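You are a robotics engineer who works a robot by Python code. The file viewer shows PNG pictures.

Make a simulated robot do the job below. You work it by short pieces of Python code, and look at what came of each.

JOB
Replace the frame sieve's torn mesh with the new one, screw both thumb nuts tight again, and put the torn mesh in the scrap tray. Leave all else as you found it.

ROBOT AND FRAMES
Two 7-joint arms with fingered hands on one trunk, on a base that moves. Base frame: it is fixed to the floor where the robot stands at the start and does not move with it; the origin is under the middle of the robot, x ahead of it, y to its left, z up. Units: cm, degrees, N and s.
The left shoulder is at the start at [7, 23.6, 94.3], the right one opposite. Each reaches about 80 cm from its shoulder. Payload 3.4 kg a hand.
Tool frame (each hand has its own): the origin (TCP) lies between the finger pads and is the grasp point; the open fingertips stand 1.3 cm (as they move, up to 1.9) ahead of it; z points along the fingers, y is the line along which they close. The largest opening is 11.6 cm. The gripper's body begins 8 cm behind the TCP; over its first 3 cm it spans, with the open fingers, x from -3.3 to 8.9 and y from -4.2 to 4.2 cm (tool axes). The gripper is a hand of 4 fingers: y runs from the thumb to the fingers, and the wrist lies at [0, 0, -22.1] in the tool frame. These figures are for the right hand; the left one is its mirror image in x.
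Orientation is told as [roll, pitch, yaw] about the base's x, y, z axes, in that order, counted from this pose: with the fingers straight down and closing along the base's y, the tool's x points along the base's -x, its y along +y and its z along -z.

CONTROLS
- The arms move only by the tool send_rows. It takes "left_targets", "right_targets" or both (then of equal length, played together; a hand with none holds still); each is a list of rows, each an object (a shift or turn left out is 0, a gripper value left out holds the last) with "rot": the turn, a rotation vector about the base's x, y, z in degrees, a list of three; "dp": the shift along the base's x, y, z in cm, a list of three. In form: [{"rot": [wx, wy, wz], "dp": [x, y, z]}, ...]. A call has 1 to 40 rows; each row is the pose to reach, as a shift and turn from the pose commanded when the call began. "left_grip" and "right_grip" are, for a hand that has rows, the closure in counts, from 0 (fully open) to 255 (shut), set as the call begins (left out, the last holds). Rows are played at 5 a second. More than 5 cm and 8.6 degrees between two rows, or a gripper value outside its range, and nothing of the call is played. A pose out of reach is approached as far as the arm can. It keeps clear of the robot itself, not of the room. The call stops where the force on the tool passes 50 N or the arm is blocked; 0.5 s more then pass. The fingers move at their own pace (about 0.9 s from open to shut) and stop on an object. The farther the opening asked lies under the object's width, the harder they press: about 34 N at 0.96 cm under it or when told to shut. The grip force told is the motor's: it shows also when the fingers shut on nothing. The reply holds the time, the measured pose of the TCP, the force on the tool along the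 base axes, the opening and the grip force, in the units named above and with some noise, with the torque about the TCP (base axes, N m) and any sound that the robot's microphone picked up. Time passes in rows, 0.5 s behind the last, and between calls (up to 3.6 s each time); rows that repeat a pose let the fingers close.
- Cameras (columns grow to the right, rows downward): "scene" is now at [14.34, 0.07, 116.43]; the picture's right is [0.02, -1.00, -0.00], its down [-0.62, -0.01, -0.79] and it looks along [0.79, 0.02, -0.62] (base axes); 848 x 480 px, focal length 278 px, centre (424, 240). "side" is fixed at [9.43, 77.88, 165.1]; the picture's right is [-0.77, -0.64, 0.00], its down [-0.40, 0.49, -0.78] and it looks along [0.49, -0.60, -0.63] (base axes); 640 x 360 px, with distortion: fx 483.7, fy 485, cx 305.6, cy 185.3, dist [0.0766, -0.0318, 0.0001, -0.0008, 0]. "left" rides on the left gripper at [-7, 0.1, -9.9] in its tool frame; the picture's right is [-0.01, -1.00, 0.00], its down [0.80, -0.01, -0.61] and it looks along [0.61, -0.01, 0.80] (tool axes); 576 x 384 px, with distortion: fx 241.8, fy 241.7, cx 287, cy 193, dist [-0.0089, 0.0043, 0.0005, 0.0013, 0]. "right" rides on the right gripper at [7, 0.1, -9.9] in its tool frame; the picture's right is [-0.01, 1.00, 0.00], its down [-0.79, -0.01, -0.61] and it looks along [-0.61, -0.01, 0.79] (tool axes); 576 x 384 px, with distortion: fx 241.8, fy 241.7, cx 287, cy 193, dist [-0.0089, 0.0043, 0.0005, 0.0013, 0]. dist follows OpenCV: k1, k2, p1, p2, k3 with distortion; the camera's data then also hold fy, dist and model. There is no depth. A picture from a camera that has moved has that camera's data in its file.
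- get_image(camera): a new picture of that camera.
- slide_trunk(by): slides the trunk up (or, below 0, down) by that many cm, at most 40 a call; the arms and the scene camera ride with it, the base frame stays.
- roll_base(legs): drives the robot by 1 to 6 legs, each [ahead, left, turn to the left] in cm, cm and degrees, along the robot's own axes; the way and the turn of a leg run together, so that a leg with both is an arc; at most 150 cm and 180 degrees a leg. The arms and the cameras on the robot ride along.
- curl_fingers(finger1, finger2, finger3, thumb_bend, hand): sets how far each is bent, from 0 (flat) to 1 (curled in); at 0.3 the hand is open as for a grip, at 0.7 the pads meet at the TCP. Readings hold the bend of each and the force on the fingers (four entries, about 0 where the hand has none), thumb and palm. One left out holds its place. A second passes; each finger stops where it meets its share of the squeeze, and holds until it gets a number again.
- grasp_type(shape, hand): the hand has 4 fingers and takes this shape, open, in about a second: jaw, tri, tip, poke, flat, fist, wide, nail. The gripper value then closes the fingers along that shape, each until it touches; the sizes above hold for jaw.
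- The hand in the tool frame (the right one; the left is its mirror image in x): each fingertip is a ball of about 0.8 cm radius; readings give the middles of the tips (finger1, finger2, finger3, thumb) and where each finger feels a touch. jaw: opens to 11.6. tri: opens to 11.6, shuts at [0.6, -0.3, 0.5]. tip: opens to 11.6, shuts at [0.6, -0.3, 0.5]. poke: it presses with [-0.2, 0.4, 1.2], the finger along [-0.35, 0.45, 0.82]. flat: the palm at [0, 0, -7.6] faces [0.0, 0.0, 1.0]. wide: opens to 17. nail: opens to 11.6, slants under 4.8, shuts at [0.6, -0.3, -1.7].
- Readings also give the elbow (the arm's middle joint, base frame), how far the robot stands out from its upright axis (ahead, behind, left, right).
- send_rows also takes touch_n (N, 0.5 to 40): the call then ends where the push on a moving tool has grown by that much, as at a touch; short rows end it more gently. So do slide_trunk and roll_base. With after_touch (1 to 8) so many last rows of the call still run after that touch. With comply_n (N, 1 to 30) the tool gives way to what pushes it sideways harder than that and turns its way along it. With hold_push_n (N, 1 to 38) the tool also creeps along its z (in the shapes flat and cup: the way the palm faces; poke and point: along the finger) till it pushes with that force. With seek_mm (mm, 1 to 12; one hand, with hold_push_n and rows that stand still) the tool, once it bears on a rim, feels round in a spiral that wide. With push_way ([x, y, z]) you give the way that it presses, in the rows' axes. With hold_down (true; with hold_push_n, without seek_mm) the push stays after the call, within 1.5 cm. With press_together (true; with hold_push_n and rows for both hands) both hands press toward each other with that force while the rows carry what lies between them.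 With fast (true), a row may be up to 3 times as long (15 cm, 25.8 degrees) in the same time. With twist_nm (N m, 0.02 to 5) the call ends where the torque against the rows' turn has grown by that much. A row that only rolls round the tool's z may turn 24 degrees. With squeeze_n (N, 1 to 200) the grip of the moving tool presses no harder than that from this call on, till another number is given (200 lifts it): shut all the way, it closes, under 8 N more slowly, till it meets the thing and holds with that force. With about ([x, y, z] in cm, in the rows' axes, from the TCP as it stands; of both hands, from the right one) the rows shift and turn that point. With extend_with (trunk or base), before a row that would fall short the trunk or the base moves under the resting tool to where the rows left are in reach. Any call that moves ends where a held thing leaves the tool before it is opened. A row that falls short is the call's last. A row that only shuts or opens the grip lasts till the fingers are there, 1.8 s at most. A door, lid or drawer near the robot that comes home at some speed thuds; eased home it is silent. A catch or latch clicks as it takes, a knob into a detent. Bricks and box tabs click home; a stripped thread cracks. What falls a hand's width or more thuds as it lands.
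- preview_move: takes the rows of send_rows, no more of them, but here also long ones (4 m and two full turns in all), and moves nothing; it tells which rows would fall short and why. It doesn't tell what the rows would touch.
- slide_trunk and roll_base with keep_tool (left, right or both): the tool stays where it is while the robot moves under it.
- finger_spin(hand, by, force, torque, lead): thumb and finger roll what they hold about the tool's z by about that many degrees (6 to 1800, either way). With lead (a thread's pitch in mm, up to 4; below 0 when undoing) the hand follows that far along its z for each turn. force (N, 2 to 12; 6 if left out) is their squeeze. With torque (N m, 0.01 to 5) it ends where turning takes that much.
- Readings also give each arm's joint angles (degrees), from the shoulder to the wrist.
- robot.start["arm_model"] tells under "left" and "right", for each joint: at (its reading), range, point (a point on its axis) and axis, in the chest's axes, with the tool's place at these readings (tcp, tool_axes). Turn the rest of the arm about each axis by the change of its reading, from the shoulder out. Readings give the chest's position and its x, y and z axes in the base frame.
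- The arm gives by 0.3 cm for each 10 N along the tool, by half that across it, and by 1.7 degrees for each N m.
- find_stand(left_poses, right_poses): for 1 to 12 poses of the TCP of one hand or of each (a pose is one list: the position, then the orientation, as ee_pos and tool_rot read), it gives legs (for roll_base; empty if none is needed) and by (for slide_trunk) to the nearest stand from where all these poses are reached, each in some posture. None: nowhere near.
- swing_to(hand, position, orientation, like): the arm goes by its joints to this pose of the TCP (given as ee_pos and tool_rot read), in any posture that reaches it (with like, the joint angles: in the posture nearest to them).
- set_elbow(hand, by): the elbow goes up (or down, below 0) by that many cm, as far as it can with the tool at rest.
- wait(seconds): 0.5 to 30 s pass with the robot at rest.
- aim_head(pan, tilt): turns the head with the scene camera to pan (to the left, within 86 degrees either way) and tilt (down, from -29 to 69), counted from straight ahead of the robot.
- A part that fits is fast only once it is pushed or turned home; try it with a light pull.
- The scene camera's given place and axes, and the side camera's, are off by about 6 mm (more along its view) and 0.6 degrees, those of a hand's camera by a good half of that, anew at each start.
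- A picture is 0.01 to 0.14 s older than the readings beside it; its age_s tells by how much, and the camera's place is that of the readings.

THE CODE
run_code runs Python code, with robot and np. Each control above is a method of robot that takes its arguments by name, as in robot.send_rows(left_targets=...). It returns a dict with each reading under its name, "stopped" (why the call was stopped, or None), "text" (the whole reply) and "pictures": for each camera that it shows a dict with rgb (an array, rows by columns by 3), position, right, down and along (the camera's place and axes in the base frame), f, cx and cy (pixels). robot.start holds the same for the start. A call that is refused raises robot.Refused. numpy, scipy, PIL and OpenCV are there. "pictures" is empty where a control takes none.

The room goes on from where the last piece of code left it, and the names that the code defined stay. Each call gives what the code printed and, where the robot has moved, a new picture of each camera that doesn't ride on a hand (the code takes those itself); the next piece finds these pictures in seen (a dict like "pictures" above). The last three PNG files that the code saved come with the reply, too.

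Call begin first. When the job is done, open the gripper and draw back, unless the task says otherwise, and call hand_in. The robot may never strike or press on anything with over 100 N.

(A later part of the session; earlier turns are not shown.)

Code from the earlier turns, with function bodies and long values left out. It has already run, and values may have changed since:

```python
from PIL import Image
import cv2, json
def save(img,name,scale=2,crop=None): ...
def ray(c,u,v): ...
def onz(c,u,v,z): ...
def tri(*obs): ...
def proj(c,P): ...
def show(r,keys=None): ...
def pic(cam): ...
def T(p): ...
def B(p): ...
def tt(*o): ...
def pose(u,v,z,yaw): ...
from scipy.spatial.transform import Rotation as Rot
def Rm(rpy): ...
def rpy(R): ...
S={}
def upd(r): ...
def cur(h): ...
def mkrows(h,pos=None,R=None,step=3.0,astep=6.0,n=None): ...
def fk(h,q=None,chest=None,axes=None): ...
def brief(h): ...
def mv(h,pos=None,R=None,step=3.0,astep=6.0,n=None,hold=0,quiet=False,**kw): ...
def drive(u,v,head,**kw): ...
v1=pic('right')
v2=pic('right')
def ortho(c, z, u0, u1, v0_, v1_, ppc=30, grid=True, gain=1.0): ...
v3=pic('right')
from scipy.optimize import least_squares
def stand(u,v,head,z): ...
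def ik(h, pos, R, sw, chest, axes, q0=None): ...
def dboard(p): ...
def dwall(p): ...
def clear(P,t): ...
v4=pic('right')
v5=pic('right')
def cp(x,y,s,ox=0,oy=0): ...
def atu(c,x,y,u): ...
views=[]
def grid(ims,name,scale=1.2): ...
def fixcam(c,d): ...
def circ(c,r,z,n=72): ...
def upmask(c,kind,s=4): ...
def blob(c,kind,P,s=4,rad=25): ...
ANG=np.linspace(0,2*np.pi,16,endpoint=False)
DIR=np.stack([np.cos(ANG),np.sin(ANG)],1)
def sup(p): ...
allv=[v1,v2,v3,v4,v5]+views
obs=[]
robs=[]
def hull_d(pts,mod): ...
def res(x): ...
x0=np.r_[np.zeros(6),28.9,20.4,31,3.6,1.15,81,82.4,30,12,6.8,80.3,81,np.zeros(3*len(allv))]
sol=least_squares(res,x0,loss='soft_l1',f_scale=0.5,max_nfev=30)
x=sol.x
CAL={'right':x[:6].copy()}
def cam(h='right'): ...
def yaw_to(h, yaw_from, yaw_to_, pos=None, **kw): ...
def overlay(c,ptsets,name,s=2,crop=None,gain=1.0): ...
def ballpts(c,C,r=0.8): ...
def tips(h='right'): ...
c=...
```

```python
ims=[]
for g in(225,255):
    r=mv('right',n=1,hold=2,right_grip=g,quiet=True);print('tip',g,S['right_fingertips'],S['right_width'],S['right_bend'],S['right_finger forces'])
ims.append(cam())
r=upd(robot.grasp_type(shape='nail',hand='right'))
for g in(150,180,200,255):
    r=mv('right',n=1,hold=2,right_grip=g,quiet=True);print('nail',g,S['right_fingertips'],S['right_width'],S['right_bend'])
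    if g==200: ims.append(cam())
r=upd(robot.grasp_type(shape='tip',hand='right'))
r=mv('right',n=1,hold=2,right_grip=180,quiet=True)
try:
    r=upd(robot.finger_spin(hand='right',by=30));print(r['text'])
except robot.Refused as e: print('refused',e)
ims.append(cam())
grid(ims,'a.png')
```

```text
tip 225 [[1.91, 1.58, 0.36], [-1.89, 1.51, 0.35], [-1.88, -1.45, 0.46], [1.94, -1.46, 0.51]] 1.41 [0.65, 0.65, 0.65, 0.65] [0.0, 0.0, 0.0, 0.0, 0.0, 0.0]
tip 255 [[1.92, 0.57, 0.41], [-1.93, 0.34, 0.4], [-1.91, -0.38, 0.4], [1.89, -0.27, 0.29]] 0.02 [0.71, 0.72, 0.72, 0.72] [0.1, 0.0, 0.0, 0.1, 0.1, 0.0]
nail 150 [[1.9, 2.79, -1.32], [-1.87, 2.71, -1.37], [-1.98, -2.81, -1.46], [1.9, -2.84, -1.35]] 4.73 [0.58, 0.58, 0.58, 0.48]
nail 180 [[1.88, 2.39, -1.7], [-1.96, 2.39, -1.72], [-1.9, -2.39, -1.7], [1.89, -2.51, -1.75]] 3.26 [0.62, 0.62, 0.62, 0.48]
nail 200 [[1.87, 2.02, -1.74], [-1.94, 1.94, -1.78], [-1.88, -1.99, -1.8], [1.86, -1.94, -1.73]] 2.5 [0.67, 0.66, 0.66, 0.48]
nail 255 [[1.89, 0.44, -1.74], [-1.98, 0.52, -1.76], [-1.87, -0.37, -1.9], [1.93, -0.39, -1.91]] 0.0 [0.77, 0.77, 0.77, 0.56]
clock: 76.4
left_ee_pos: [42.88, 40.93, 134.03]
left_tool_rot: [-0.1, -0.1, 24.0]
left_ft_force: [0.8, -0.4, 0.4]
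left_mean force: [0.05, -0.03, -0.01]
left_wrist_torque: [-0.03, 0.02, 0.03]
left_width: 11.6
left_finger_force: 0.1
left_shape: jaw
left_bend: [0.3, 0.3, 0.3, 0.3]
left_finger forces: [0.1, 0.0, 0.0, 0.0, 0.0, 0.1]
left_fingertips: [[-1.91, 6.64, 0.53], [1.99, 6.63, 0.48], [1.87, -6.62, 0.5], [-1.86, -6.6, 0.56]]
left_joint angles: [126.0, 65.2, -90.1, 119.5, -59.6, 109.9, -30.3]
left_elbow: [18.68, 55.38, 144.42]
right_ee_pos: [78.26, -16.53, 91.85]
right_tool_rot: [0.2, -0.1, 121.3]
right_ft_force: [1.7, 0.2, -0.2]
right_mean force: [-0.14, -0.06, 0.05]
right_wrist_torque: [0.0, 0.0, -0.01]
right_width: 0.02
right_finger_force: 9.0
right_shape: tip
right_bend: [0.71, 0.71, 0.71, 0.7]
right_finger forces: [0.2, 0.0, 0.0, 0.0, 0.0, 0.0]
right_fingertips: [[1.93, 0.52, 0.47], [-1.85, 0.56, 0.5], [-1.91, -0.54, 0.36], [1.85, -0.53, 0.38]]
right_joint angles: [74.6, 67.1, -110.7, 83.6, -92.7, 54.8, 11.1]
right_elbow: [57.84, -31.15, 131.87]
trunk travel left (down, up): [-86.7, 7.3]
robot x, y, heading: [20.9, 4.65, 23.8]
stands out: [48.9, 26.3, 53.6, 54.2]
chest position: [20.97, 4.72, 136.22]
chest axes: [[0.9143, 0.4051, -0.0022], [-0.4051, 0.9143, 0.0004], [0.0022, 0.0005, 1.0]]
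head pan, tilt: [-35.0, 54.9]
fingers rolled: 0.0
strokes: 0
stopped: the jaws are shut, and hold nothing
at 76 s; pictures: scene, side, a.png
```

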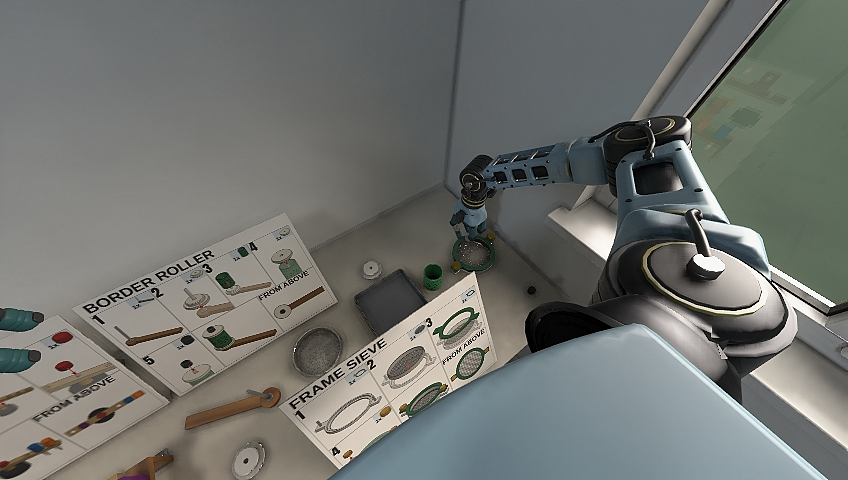

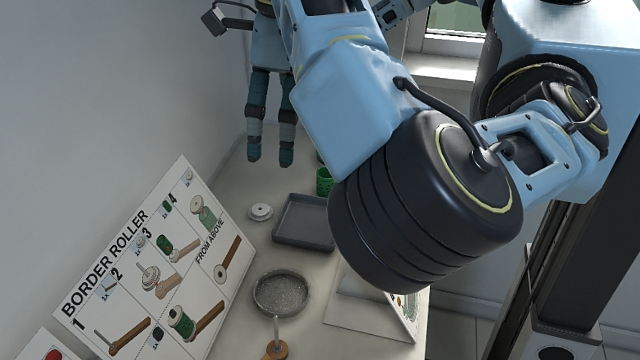

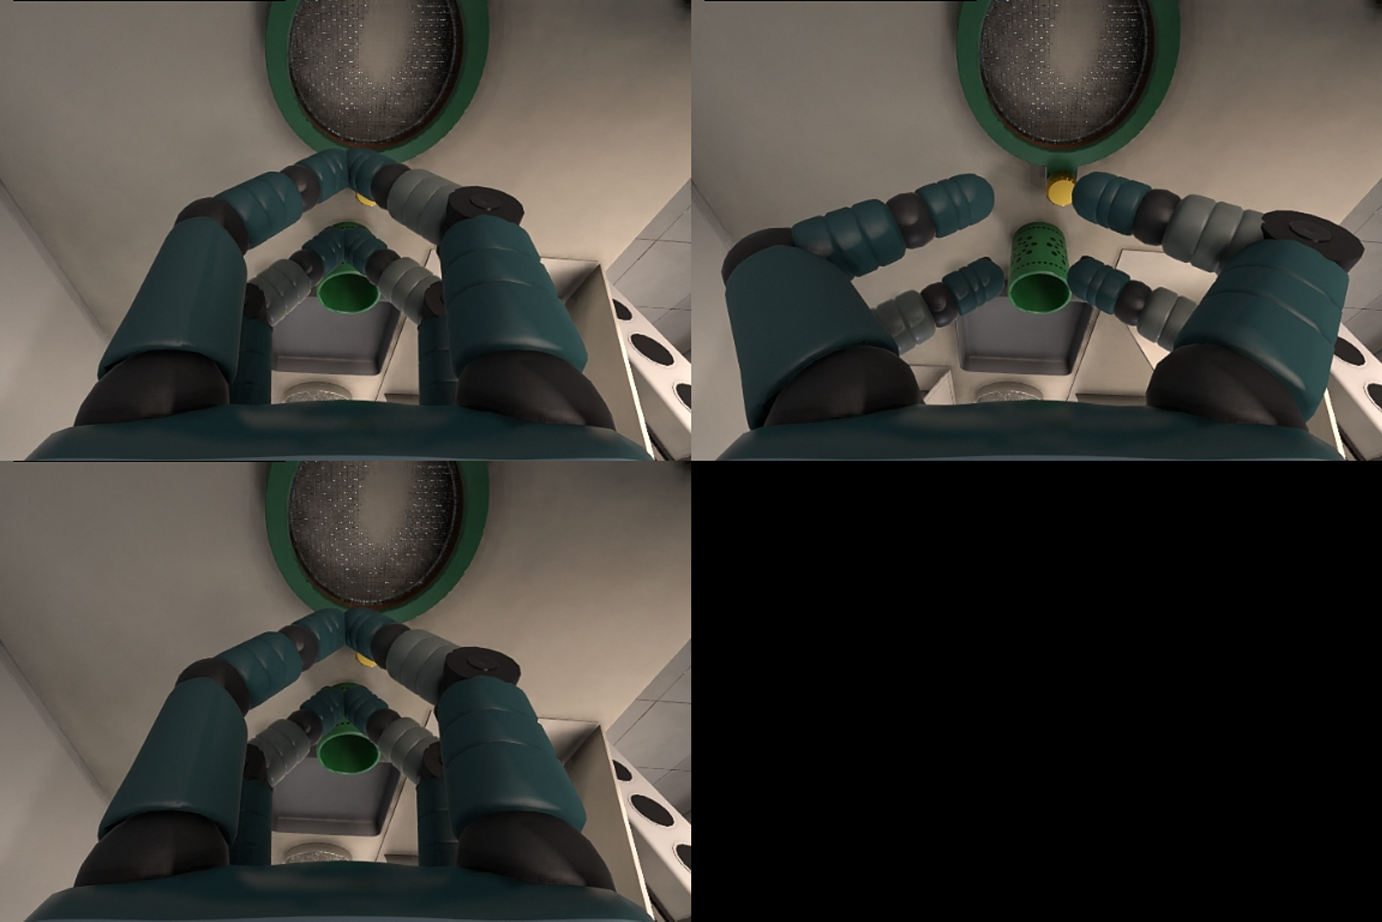

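```python
import time;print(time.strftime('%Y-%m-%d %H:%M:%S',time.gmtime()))
r=mv('right',n=1,hold=2,right_grip=235,quiet=True)
r=mv('right',B([42.5,15,88]),Rm([0,0,115]))
r=mv('right',B([42.5,15,81.5]),Rm([0,0,115]))
print(S['right_fingertips'])
r=mv('right',B([42.5,15,78.5]),step=0.15,touch_n=2)
print(r['text'])
r=upd(robot.wait(seconds=1));print(S['right_mean force'],S['right_ee_pos'],tips()[:,2])
r=mv('right',B([42.5,15,88]))
```

```text
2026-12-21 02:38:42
right stop: None | T [42.3  14.98 88.04] B [88.01, -13.15, 88.04] rot [0.1, 0.1, 114.6] F [0.6, 1.0, -1.3] M [0.0, -0.01, -0.01] w 0.94 ff 0.0
   q [64.5, 35.1, -101.9, 28.8, -76.2, 58.9, -8.7] sh [ -4.5   35.9  136.25] el [ 16.63  22.05 125.39] wr [ 42.22  15.15 110.33] t 80.0
right stop: None | T [42.47 15.   86.38] B [88.15, -13.06, 86.38] rot [0.1, 0.0, 114.6] F [0.5, -0.8, 0.6] M [0.01, 0.02, 0.02] w 0.94 ff 0.0
   q [60.6, 24.9, -97.9, 9.4, -73.5, 60.4, -18.8] sh [ -4.38  35.86 136.12] el [ 17.9   26.48 123.02] wr [ 42.34  15.1  108.77] t 80.8
[[1.92, 1.29, 0.43], [-1.89, 1.34, 0.5], [-1.9, -1.28, 0.39], [1.85, -1.16, 0.33]]
Traceback (most recent call last):
  File "code24", line 7, in <module>
    r=mv('right',B([42.5,15,78.5]),step=0.15,touch_n=2)
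  File "code9", line 8, in mv
    r=upd(robot.send_rows(**{h+'_targets':rows},**kw))
          ~~~~~~~~~~~~~~~^^^^^^^^^^^^^^^^^^^^^^^^^^^^
Refused: the rows must be a list of 1 to 40 entries
at 81 s; pictures: scene, side
```

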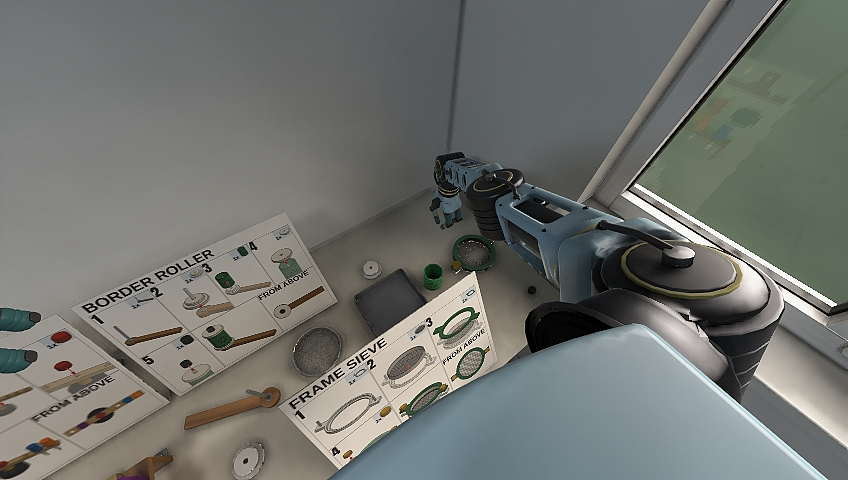

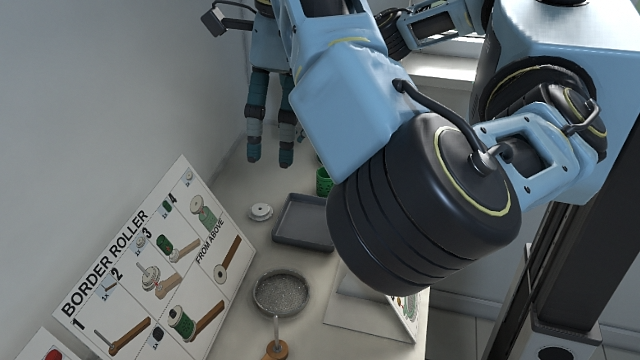

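```python
print([l for l in S['text'].split('\n') if not l.startswith(('left','right_'))])
STD=('left_','right_','clock','trunk travel','robot x','stands out','chest ','head pan','right joints allow','left joints allow')
def extra(r): 
    e=[l for l in r['text'].split('\n') if not l.startswith(STD)]
    if e: print('   >>',e)
def mv(h,pos=None,R=None,step=3.0,astep=6.0,n=None,hold=0,quiet=False,**kw):
    rows=mkrows(h,pos,R,step,astep,n); rows+= [rows[-1]]*hold
    r=upd(robot.send_rows(**{h+'_targets':rows},**kw))
    if not quiet or r['stopped']: brief(h)
    extra(r)
    if pos is not None and not r['stopped'] and np.linalg.norm(cur(h)[0]-pos)>0.6: print('   !! off by',cur(h)[0]-pos)
    return r
r=mv('right',B([36,15,90]),Rm([0,0,115]),step=2)
r=mv('right',B([18,16,88]),Rm([0,0,115]))
r=mv('right',B([18,16,81.5]),Rm([0,0,115]))
```

```text
['clock: 80.8', 'right hand out of reach, approached as far as the arm can: row 1 (row 1: the arm is stretched; short by 0.6 cm and 0.0 degrees)', "right joints allow a turn about the tool's z of: [190.0, -160.0]", 'trunk travel left (down, up): [-86.7, 7.3]', 'robot x, y, heading: [20.9, 4.65, 23.8]', 'stands out: [59.7, 26.3, 53.6, 53.1]', 'chest position: [21.13, 4.79, 136.1]', 'chest axes: [[0.9143, 0.4051, -0.0024], [-0.4051, 0.9143, 0.0003], [0.0023, 0.0007, 1.0]]', 'head pan, tilt: [-35.0, 54.9]']
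right stop: None | T [35.88 15.18 89.94] B [82.1, -15.68, 89.94] rot [-0.3, 0.4, 114.9] F [-0.6, -0.6, -0.7] M [0.01, -0.02, 0.0] w 0.94 ff 0.2
   q [73.2, 57.6, -111.9, 68.6, -85.7, 52.8, 10.4] sh [ -4.52  35.82 136.09] el [ 10.93  13.84 130.2 ] wr [ 35.48  15.28 112.18] t 82.3
right stop: None | T [18.02 15.92 88.09] B [65.6, -22.56, 88.09] rot [0.3, 0.0, 115.1] F [0.1, 0.5, 0.6] M [0.0, 0.0, 0.01] w 0.94 ff 0.1
   q [67.8, 85.1, -117.8, 105.6, -110.3, 43.5, 28.7] sh [ -4.53  35.82 136.09] el [ -1.06   8.71 133.03] wr [ 17.86  15.98 110.25] t 84.3
right stop: None | T [17.9  16.04 81.39] B [65.44, -22.5, 81.39] rot [0.0, -0.4, 115.0] F [-0.1, 0.6, 0.8] M [0.0, 0.0, -0.02] w 0.94 ff 0.1
   q [59.6, 73.5, -119.7, 92.5, -109.0, 32.3, 30.7] sh [ -4.53  35.82 136.09] el [  3.02  10.15 129.75] wr [ 17.75  15.88 103.67] t 85.4
at 85 s; pictures: scene, side
```

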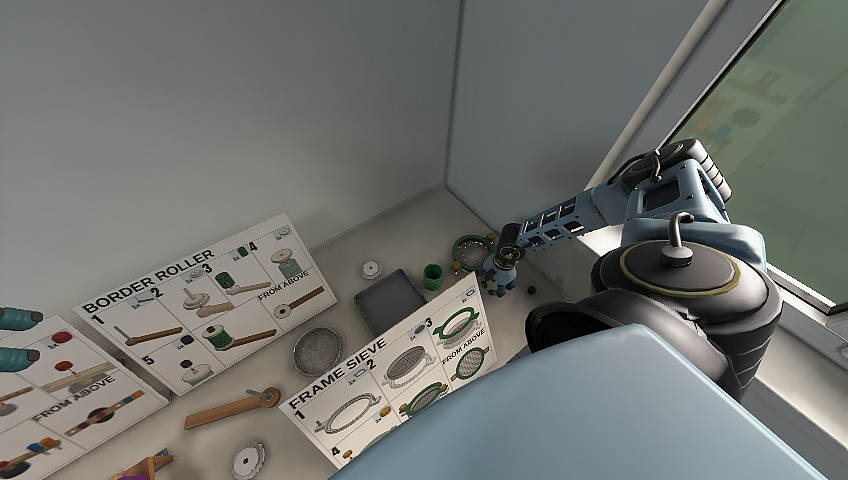

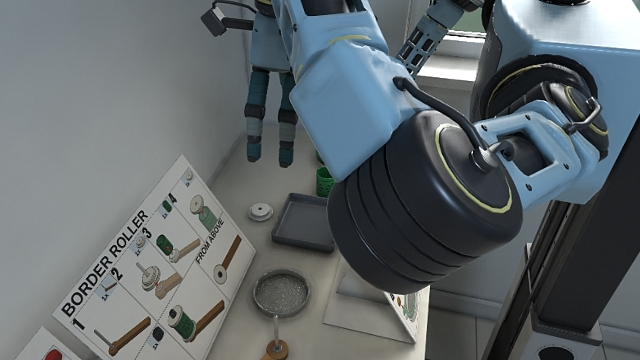

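```python
p,R=cur('right')
r=mv('right',p+[0,0,-3],step=0.1,touch_n=2)
r=upd(robot.wait(seconds=1));print(S['right_mean force'],S['right_ee_pos'],tips()[:,2],S['right_finger forces']);extra(r)
print([ (k,v) for k,v in r.items() if 'touch' in k])
c=cam();overlay(c,[ballpts(c,t) for t in tips()],'a.png',4,(170,80,410,260))
r=mv('right',B([18,16,88]))
```

```text
right stop: stopped in row 23 (right hand): the force on the tool changed by as much as was asked; the commanded pose now lies on the row's line, as far along as the tool got | T [18.01 16.11 79.45] B [65.52, -22.39, 79.45] rot [-0.1, -0.4, 115.1] F [-0.3, 0.2, -0.1] M [-0.01, -0.02, 0.0] w 0.98 ff 0.1
   q [59.1, 69.1, -122.9, 87.8, -107.6, 28.6, 31.5] sh [ -4.54  35.81 136.09] el [  4.49  10.94 128.6 ] wr [ 17.73  15.95 101.6 ] t 90.5
   >> ["stopped in row 23 (right hand): the force on the tool changed by as much as was asked; the commanded pose now lies on the row's line, as far along as the tool got"]
[0.14, -0.08, 0.3] [65.48, -22.61, 79.36] [78.92 78.89 78.98 79.02] [0.1, 0.2, 0.0, 0.1, 0.3, 0.0]
[('right_touch', [None, None, None, [2.39, -1.31, 1.33]])]
right stop: None | T [18.14 16.07 88.03] B [65.65, -22.37, 88.03] rot [-0.1, -0.3, 115.0] F [0.3, 0.0, 0.6] M [-0.02, -0.05, 0.02] w 0.98 ff 0.1
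   q [67.8, 84.9, -117.9, 105.5, -110.0, 42.9, 28.5] sh [ -4.57  35.83 136.09] el [ -1.     8.74 133.  ] wr [ 17.86  16.05 110.19] t 92.6
at 93 s; pictures: scene, side, a.png
```

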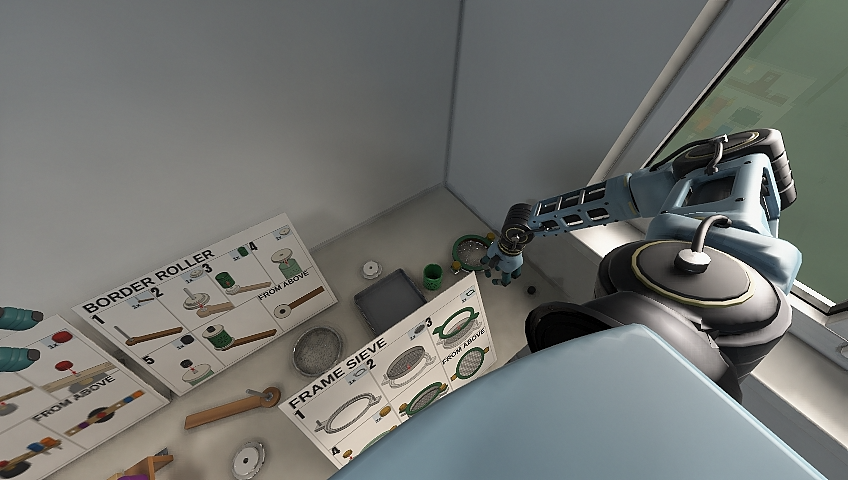

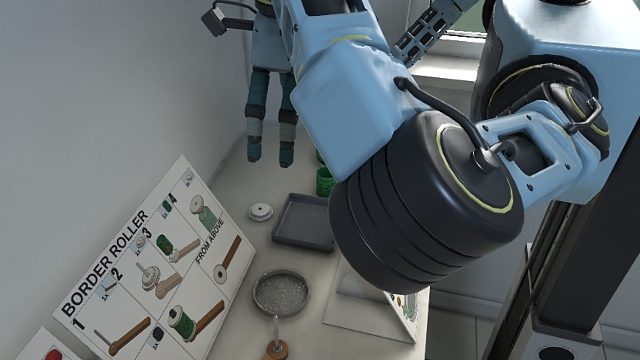

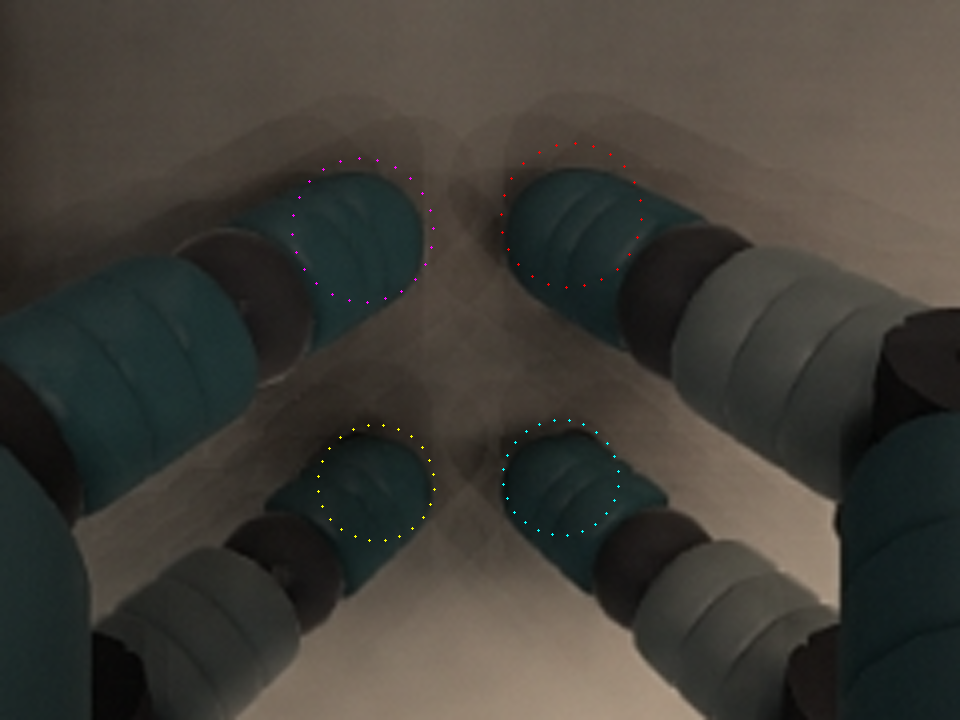

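```python
CAL['right']=x[:6]+np.r_[0.33*np.array([0,-0.61,0.79]),0,0,0]
ZT=78.1
def pinch_pose(P,yaw,pair,h='right',tilt=4.8):
    sx=1.9 if pair=='A' else -1.9
    if h=='left': sx=-sx
    R=Rm([0,0,yaw])@Rot.from_euler('y',-np.sign(sx)*tilt,degrees=True).as_matrix()
    return B(P)-R@np.array([sx,0,0.45]),R
def pinch_pt(pair,h='right'):
    sx=1.9 if pair=='A' else -1.9
    if h=='left': sx=-sx
    p,R=cur(h);return p+R@np.array([sx,0,0.45])
def settle(h,pos,R,tol=0.07,k=3,**kw):
    for i in range(k):
        p,Rc=cur(h)
        if np.linalg.norm(p-pos)<tol and np.linalg.norm(Rot.from_matrix(R@Rc.T).as_rotvec(degrees=True))<0.35: break
        mv(h,pos,R,n=1,hold=1,quiet=True,**kw)
NEAR=np.array([29.35,20.40]);FAR=np.array([31.12,3.96])
mv('right',n=1,hold=1,right_grip=165,quiet=True)
p,R=pinch_pose([*NEAR,89],106,'B');mv('right',p,R)
p,R=pinch_pose([*NEAR,84.2],106,'B');mv('right',p,R,step=1.5);settle('right',p,R)
print(T(pinch_pt('B')))
c=cam();overlay(c,[np.vstack([circ(NEAR,1.19,82.1,36),circ(NEAR,1.19,80.86,36)]),circ([30.25,12.16],6.82,80.86,150)]+[ballpts(c,t) for t in tips()],'a.png',4,(160,40,420,290))
```

```text
right stop: None | T [28.91 18.6  89.51] B [74.34, -15.52, 89.51] rot [-0.1, 4.8, 106.2] F [0.3, -1.3, -0.8] M [0.02, -0.02, 0.03] w 4.14 ff 0.0
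   q [73.2, 66.8, -114.0, 92.1, -105.0, 54.0, 41.0] sh [ -4.48  35.85 136.06] el [  7.33  11.51 131.15] wr [ 29.05  20.42 111.69] t 95.5
right stop: None | T [29.13 18.5  84.81] B [74.58, -15.52, 84.81] rot [0.2, 4.7, 105.8] F [-0.4, -0.2, 0.3] M [-0.01, -0.01, 0.03] w 4.14 ff 0.0
   q [66.8, 60.1, -114.2, 82.4, -103.5, 47.9, 40.0] sh [ -4.47  35.85 136.05] el [  9.24  13.17 128.72] wr [ 29.31  20.32 106.91] t 96.8
[29.38 20.41 84.15]
at 98 s; pictures: scene, side, a.png
```

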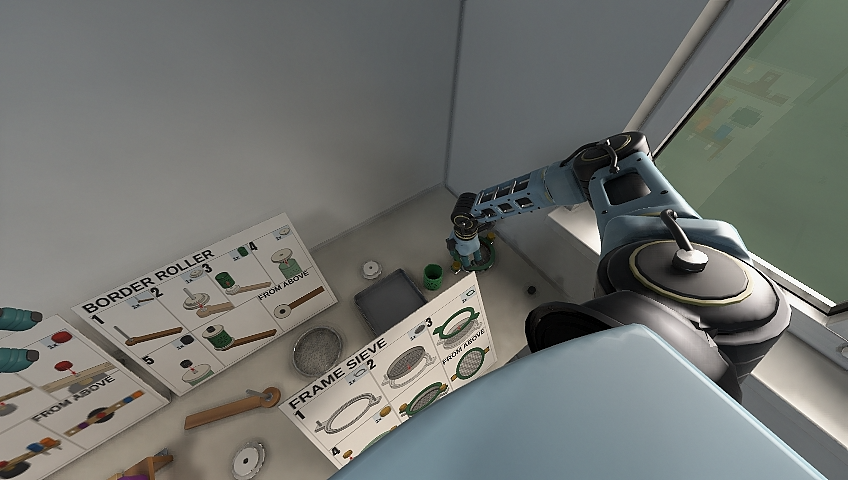

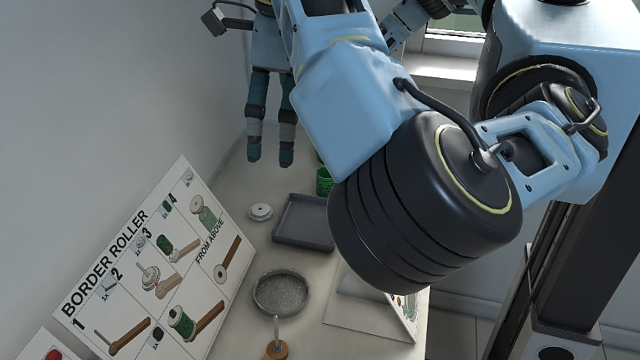

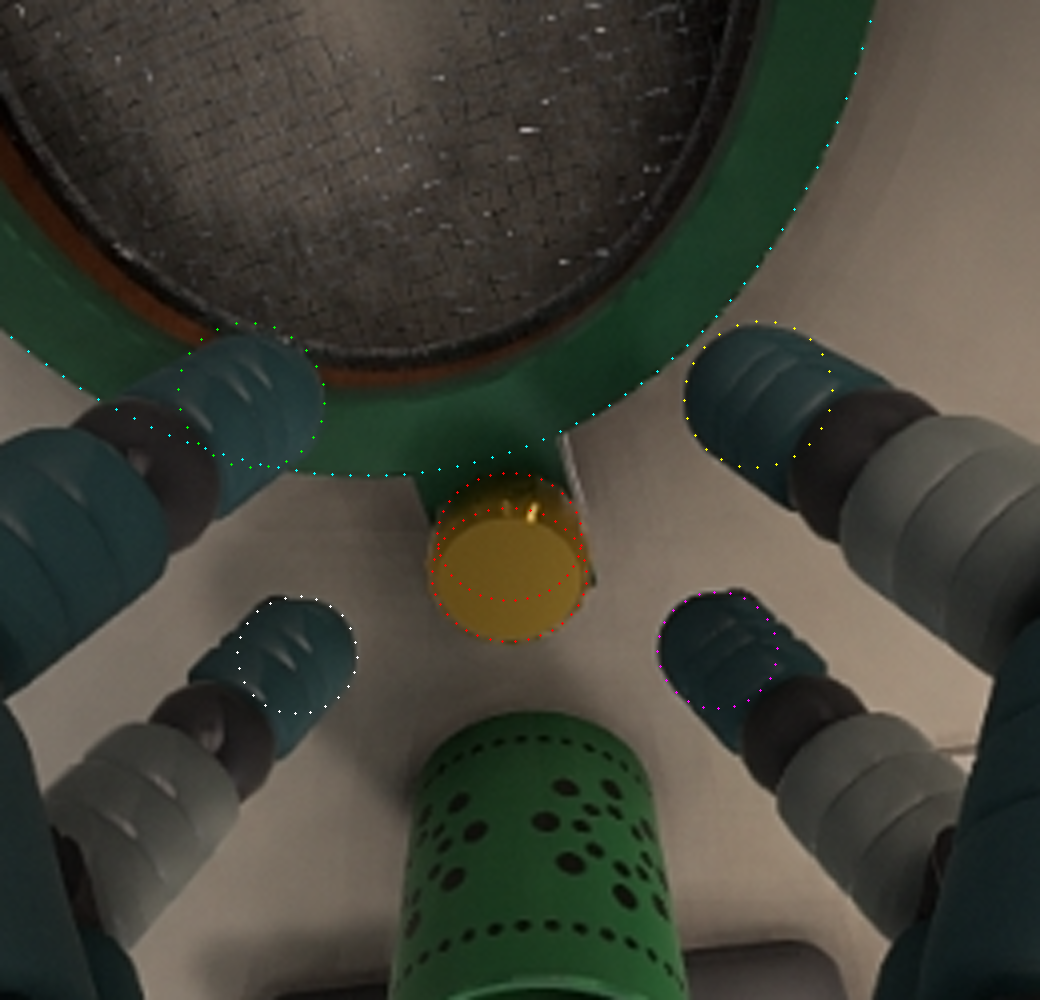

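```python
p,R=pinch_pose([*NEAR,81.7],106,'B');mv('right',p,R,step=0.5,touch_n=4);settle('right',p,R)
r=mv('right',n=1,hold=5,right_grip=255,squeeze_n=20)
print(S['right_fingertips'],S['right_finger forces'],S.get('right_touch'),S.get('right_mean force'))
def turn(h,pair,deg,lead=0.0,astep=6,hold=0,**kw):
    n=max(1,int(np.ceil(abs(deg)/astep)))
    ab=(pinch_pt(pair,h)-cur(h)[0]).tolist()
    rows=[{'rot':[0,0,deg*(i+1)/n],'dp':[0,0,lead*deg/360*(i+1)/n]} for i in range(n)]
    rows+=[rows[-1]]*hold
    r=upd(robot.send_rows(**{h+'_targets':rows},about=ab,**kw));extra(r)
    print('turn',deg,'rot',S[h+'_tool_rot'],'P',T(pinch_pt(pair,h)),'F',S[h+'_ft_force'],'M',S[h+'_wrist_torque'],'w',S[h+'_width'],'ff',S[h+'_finger forces'])
    return r
ims=[cam()]
for i in range(3):
    turn('right','B',6,astep=3);ims.append(cam())
grid([overlay(c,[circ([30.25,12.16],6.82,80.86,150)],None,3,(160,40,420,220)) for c in ims],'a.png',1)
```

```text
right stop: None | T [28.92 18.62 82.45] B [74.34, -15.5, 82.45] rot [0.3, 4.6, 105.9] F [0.0, -0.2, -0.3] M [0.02, 0.04, 0.0] w 4.14 ff 0.0
   q [63.5, 56.7, -114.0, 77.4, -102.7, 45.1, 39.2] sh [ -4.48  35.85 136.05] el [  9.98  14.14 127.35] wr [ 29.27  20.42 104.59] t 99.2
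right stop: None | T [29.01 18.53 82.3 ] B [74.46, -15.55, 82.3] rot [-0.1, 4.5, 105.8] F [0.9, 0.3, -1.8] M [-0.03, -0.03, 0.03] w 1.0 ff 19.7
   q [63.1, 56.7, -113.9, 77.2, -103.0, 44.3, 39.3] sh [ -4.36  35.98 136.12] el [ 10.05  14.27 127.31] wr [ 29.24  20.47 104.44] t 107.8
[[1.97, 0.7, 0.2], [-1.96, 1.68, 0.42], [-1.93, -1.83, 0.35], [1.93, -0.33, 0.24]] [0.0, 17.0, 17.2, 0.0, 0.0, 0.0] [None, [-1.93, 1.18, 0.4], [-1.79, -1.24, 0.39], None] [0.06, 0.35, -0.97]
turn 6 rot [0.0, 4.6, 111.7] P [29.24 20.27 81.55] F [-0.6, -0.2, -1.8] M [-0.05, -0.01, -0.09] w 0.99 ff [0.0, 17.6, 17.0, 0.1, 0.0, 0.0]
turn 6 rot [0.2, 4.7, 117.9] P [29.35 20.39 81.65] F [-0.9, 0.7, -0.5] M [0.0, -0.05, -0.06] w 0.89 ff [0.0, 17.0, 16.1, 0.0, 0.0, 0.0]
turn 6 rot [0.0, 4.5, 123.8] P [29.32 20.35 81.62] F [-1.5, -0.8, -0.4] M [-0.01, -0.04, -0.09] w 0.89 ff [0.1, 17.2, 16.5, 0.0, 0.0, 0.0]
at 111 s; pictures: scene, side, a.png
```

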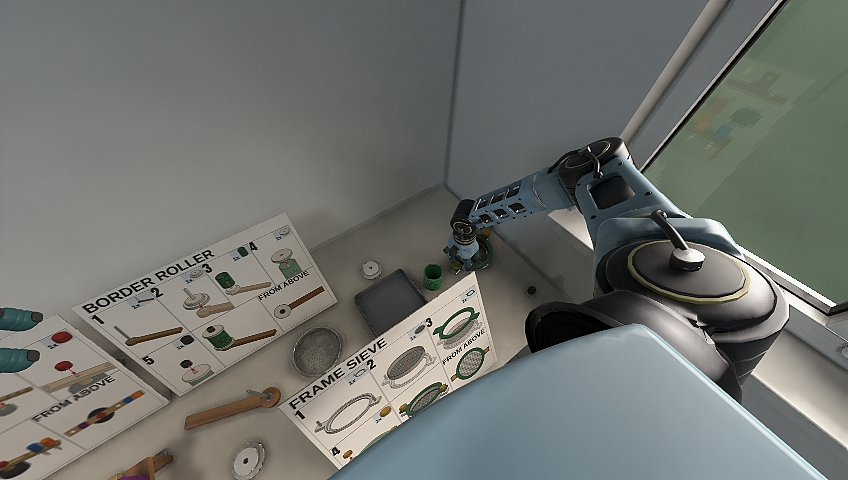

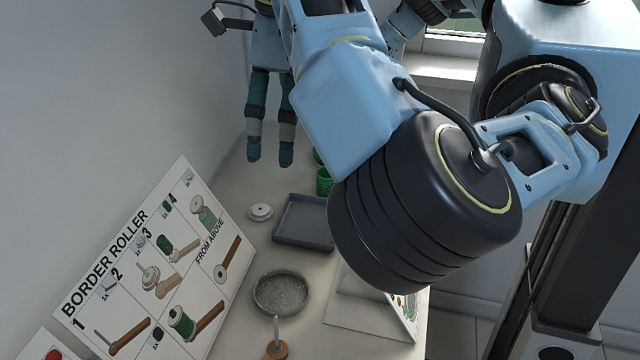

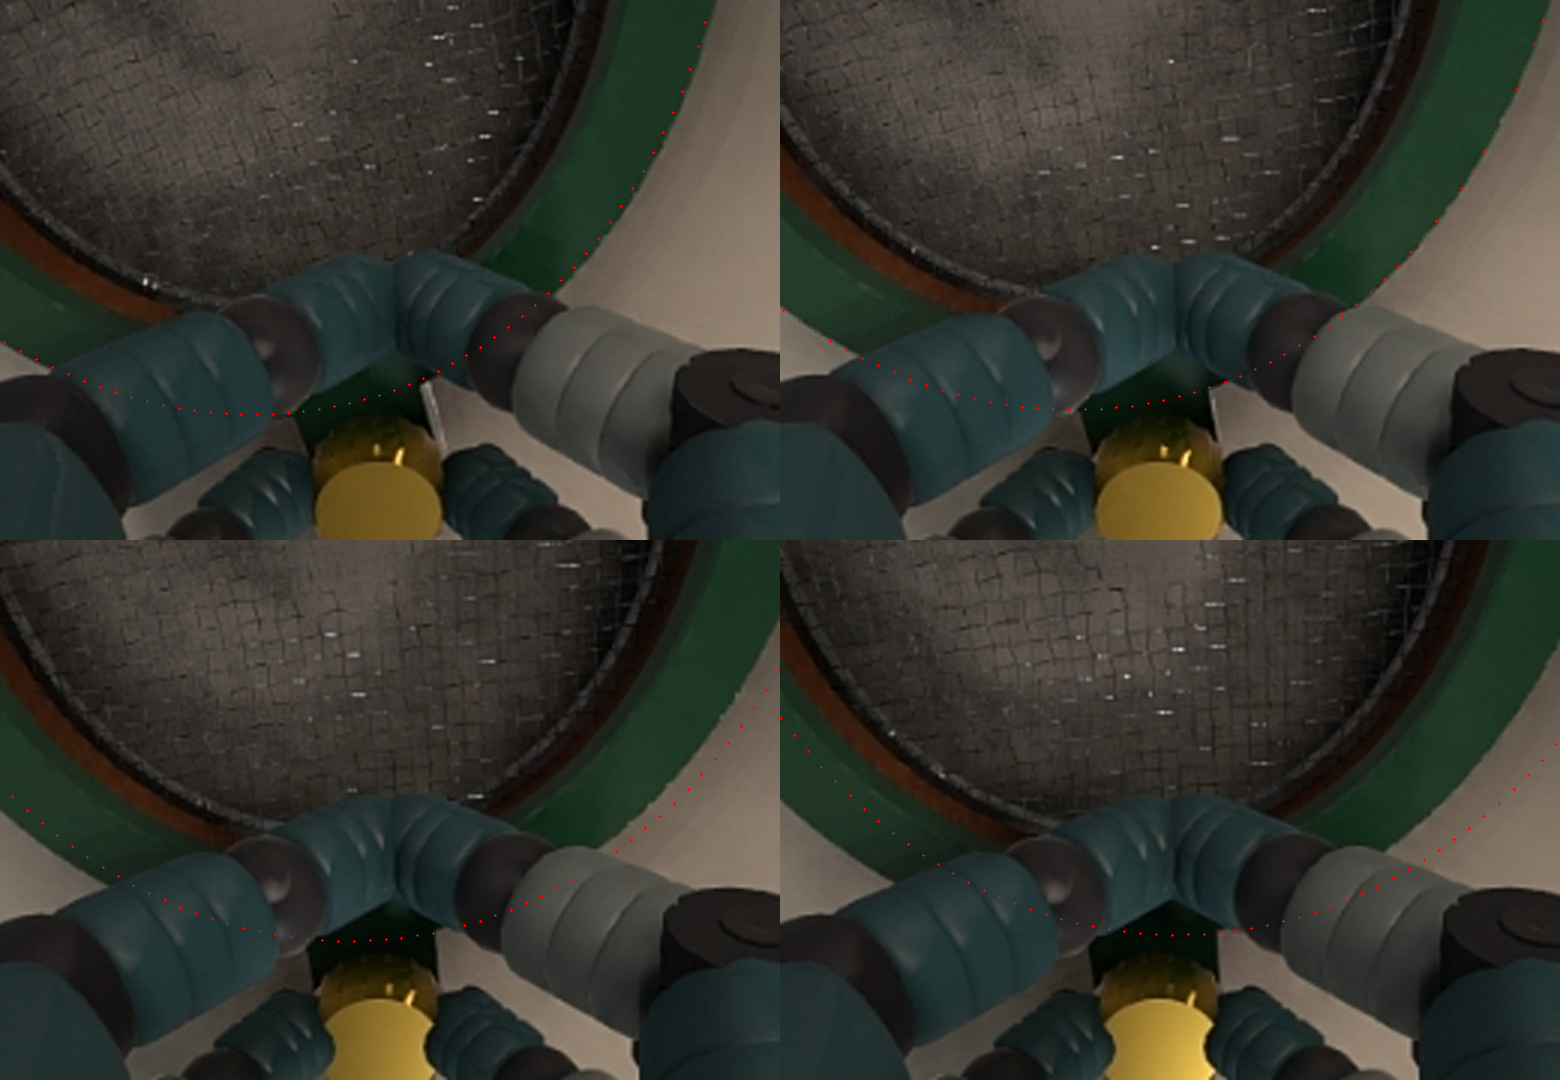

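```python
upd(robot.wait(seconds=0.5));print(S['right_fingertips'],S['right_touch'],S['right_mean force'],S['right_wrist_torque'])
c=cam()
def model(N=NEAR,C=[30.25,12.16]): return [np.vstack([circ(N,1.19,82.1,36),circ(N,1.19,80.86,36)]),circ(C,6.82,80.86,150)]
a=overlay(ims[0],model(),None,5,(200,130,380,270));b=overlay(c,model()+[ballpts(c,t) for t in tips()],None,5,(200,130,380,270))
Image.fromarray(np.hstack([a,b])).save('a.png')
overlay(c,model(),'b.png',2)
for k in ims+[c]: print(T(k['position']),T(k['tcp'][0]),k['age_s'])
```

```text
[[1.9, 0.44, 0.2], [-1.82, 1.36, 0.34], [-1.92, -1.52, 0.33], [1.87, -0.21, 0.15]] [None, [-1.8, 1.22, 0.31], [-1.86, -1.33, 0.3], None] [-0.14, -0.48, -1.27] [0.02, -0.03, -0.14]
[27.97 12.87 92.47] [29.01 18.53 82.3 ] 0.042
[28.69 12.77 92.36] [29.13 18.41 82.15] 0.022
[29.71 12.77 92.45] [29.44 18.53 82.25] 0.042
[30.46 12.9  92.45] [29.61 18.51 82.22] 0.039
[30.45 12.9  92.45] [29.61 18.51 82.22] 0.054
at 114 s; pictures: scene, side, a.png, b.png
```

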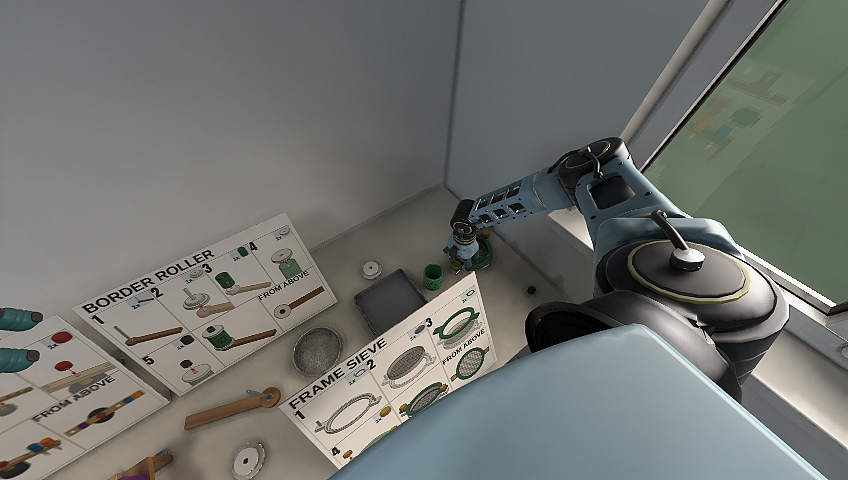

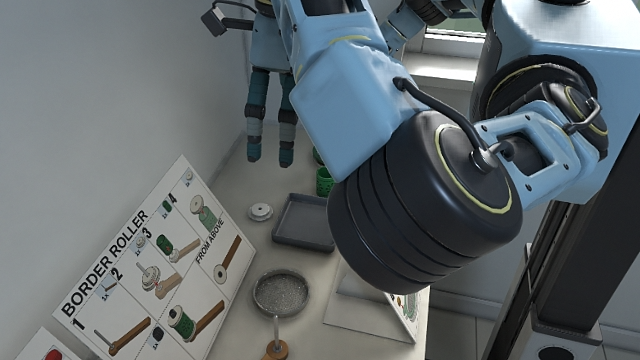

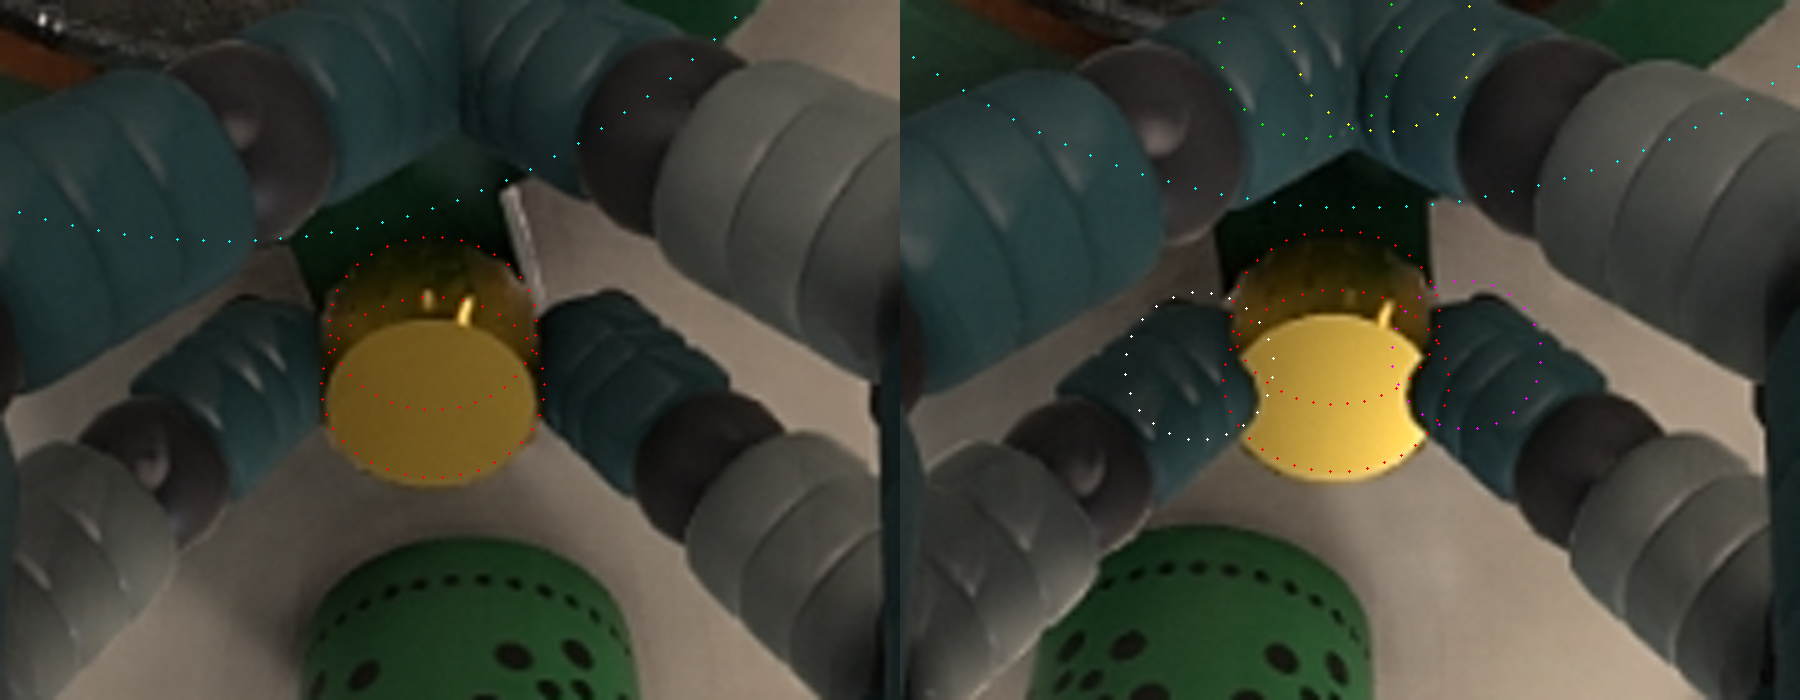

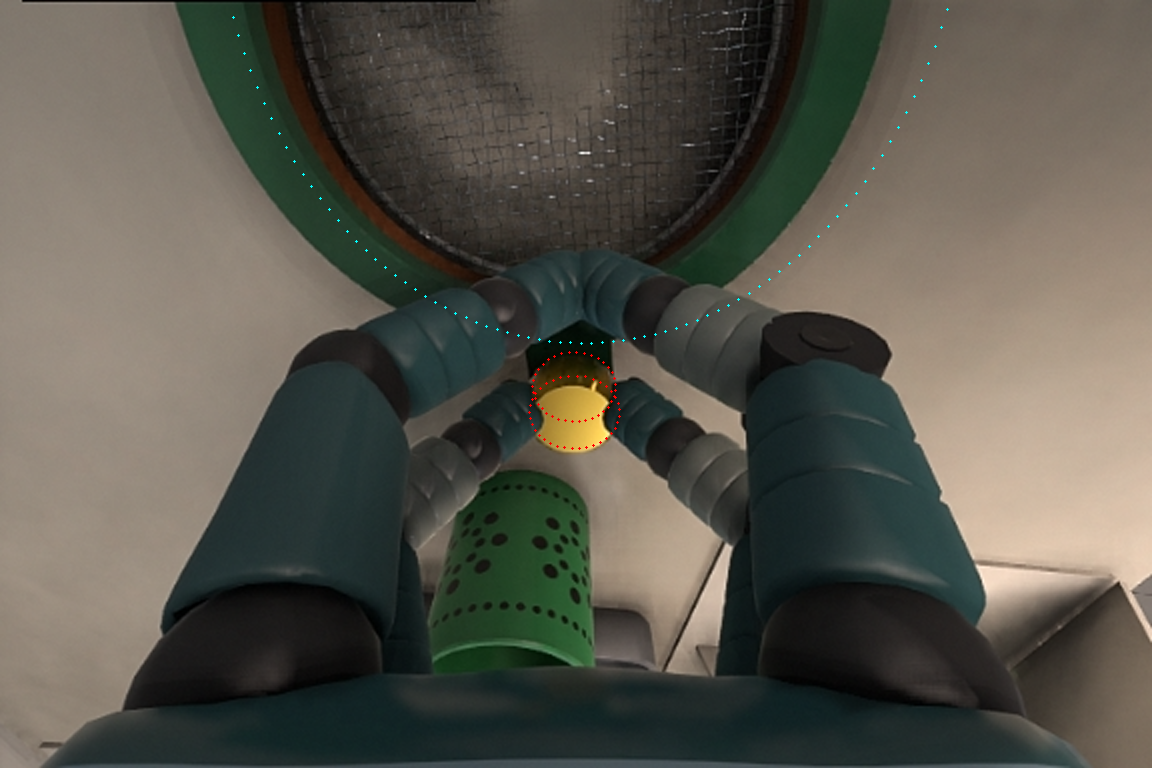

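```python
def ringpts(c):
    m=upmask(c,'ring');m=cv2.morphologyEx(m,cv2.MORPH_CLOSE,np.ones((5,5),np.uint8))
    cs,_=cv2.findContours(m,cv2.RETR_EXTERNAL,cv2.CHAIN_APPROX_NONE)
    p=np.vstack([(k[:,0]+0.5)/4-0.5 for k in cs if len(k)>200])[::10]
    return p[(p[:,1]>4)&(p[:,1]<378)&(p[:,0]>3)&(p[:,0]<572)]
def fitring(c,C0,zt=80.86,search=2.5,r=6.82):
    p=ringpts(c);W=np.array([T(onz(c,a,b,zt-0.3))[:2] for a,b in p])
    g=np.arange(-search,search+.01,0.1);best=(-1,None)
    for a in g:
        for b in g:
            C=np.array(C0)+[a,b];n=(np.abs(np.linalg.norm(W-C,axis=1)-r-0.05)<0.25).sum()
            if n>best[0]: best=(n,C)
    C=best[1];q=p[np.abs(np.linalg.norm(W-C,axis=1)-r)<0.5]
    f=lambda x: hull_d(q,proj(c,np.vstack([circ(x,r,zt-0.73,120),circ(x,r,zt,120)])))
    s=least_squares(f,C,loss='cauchy',f_scale=0.5,diff_step=1e-3)
    return s.x,int((np.abs(s.fun)<0.8).sum())
def ang(d): return float(np.degrees(np.arctan2(d[1],d[0])))
for k in ims:
    C,n=fitring(k,[30.25,12.16]);print(C,n,ang(C-NEAR))
for i in range(2):
    turn('right','B',6,astep=3);c=cam();C,n=fitring(c,C);print(C,n,ang(C-NEAR),S['right_fingertips'])
overlay(c,model(NEAR,C),'a.png',2)
```

```text
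[30.22 12.22] 134 -83.9461258321025
[30.21 12.08] 92 -84.10572269671376
[30.66 12.14] 92 -81.01005897347746
[31.29 12.4 ] 103 -76.3728304185527
turn 6 rot [0.0, 4.8, 129.9] P [29.43 20.32 81.59] F [-0.3, -0.2, 0.0] M [-0.04, -0.03, -0.07] w 0.89 ff [0.0, 17.4, 16.9, 0.0, 0.1, 0.0]
[31.98 12.48] 120 -71.6663230101306 [[1.9, 0.44, 0.2], [-1.82, 1.36, 0.34], [-1.92, -1.52, 0.33], [1.87, -0.21, 0.15]]
turn 6 rot [-0.1, 4.7, 135.7] P [29.35 20.39 81.77] F [-0.2, -1.5, -1.1] M [-0.01, 0.01, -0.11] w 0.89 ff [0.0, 18.0, 17.1, 0.0, 0.0, 0.0]
[32.83 12.56] 56 -66.07518927546214 [[1.9, 0.44, 0.2], [-1.82, 1.36, 0.34], [-1.92, -1.52, 0.33], [1.87, -0.21, 0.15]]
at 119 s; pictures: scene, side, a.png
```

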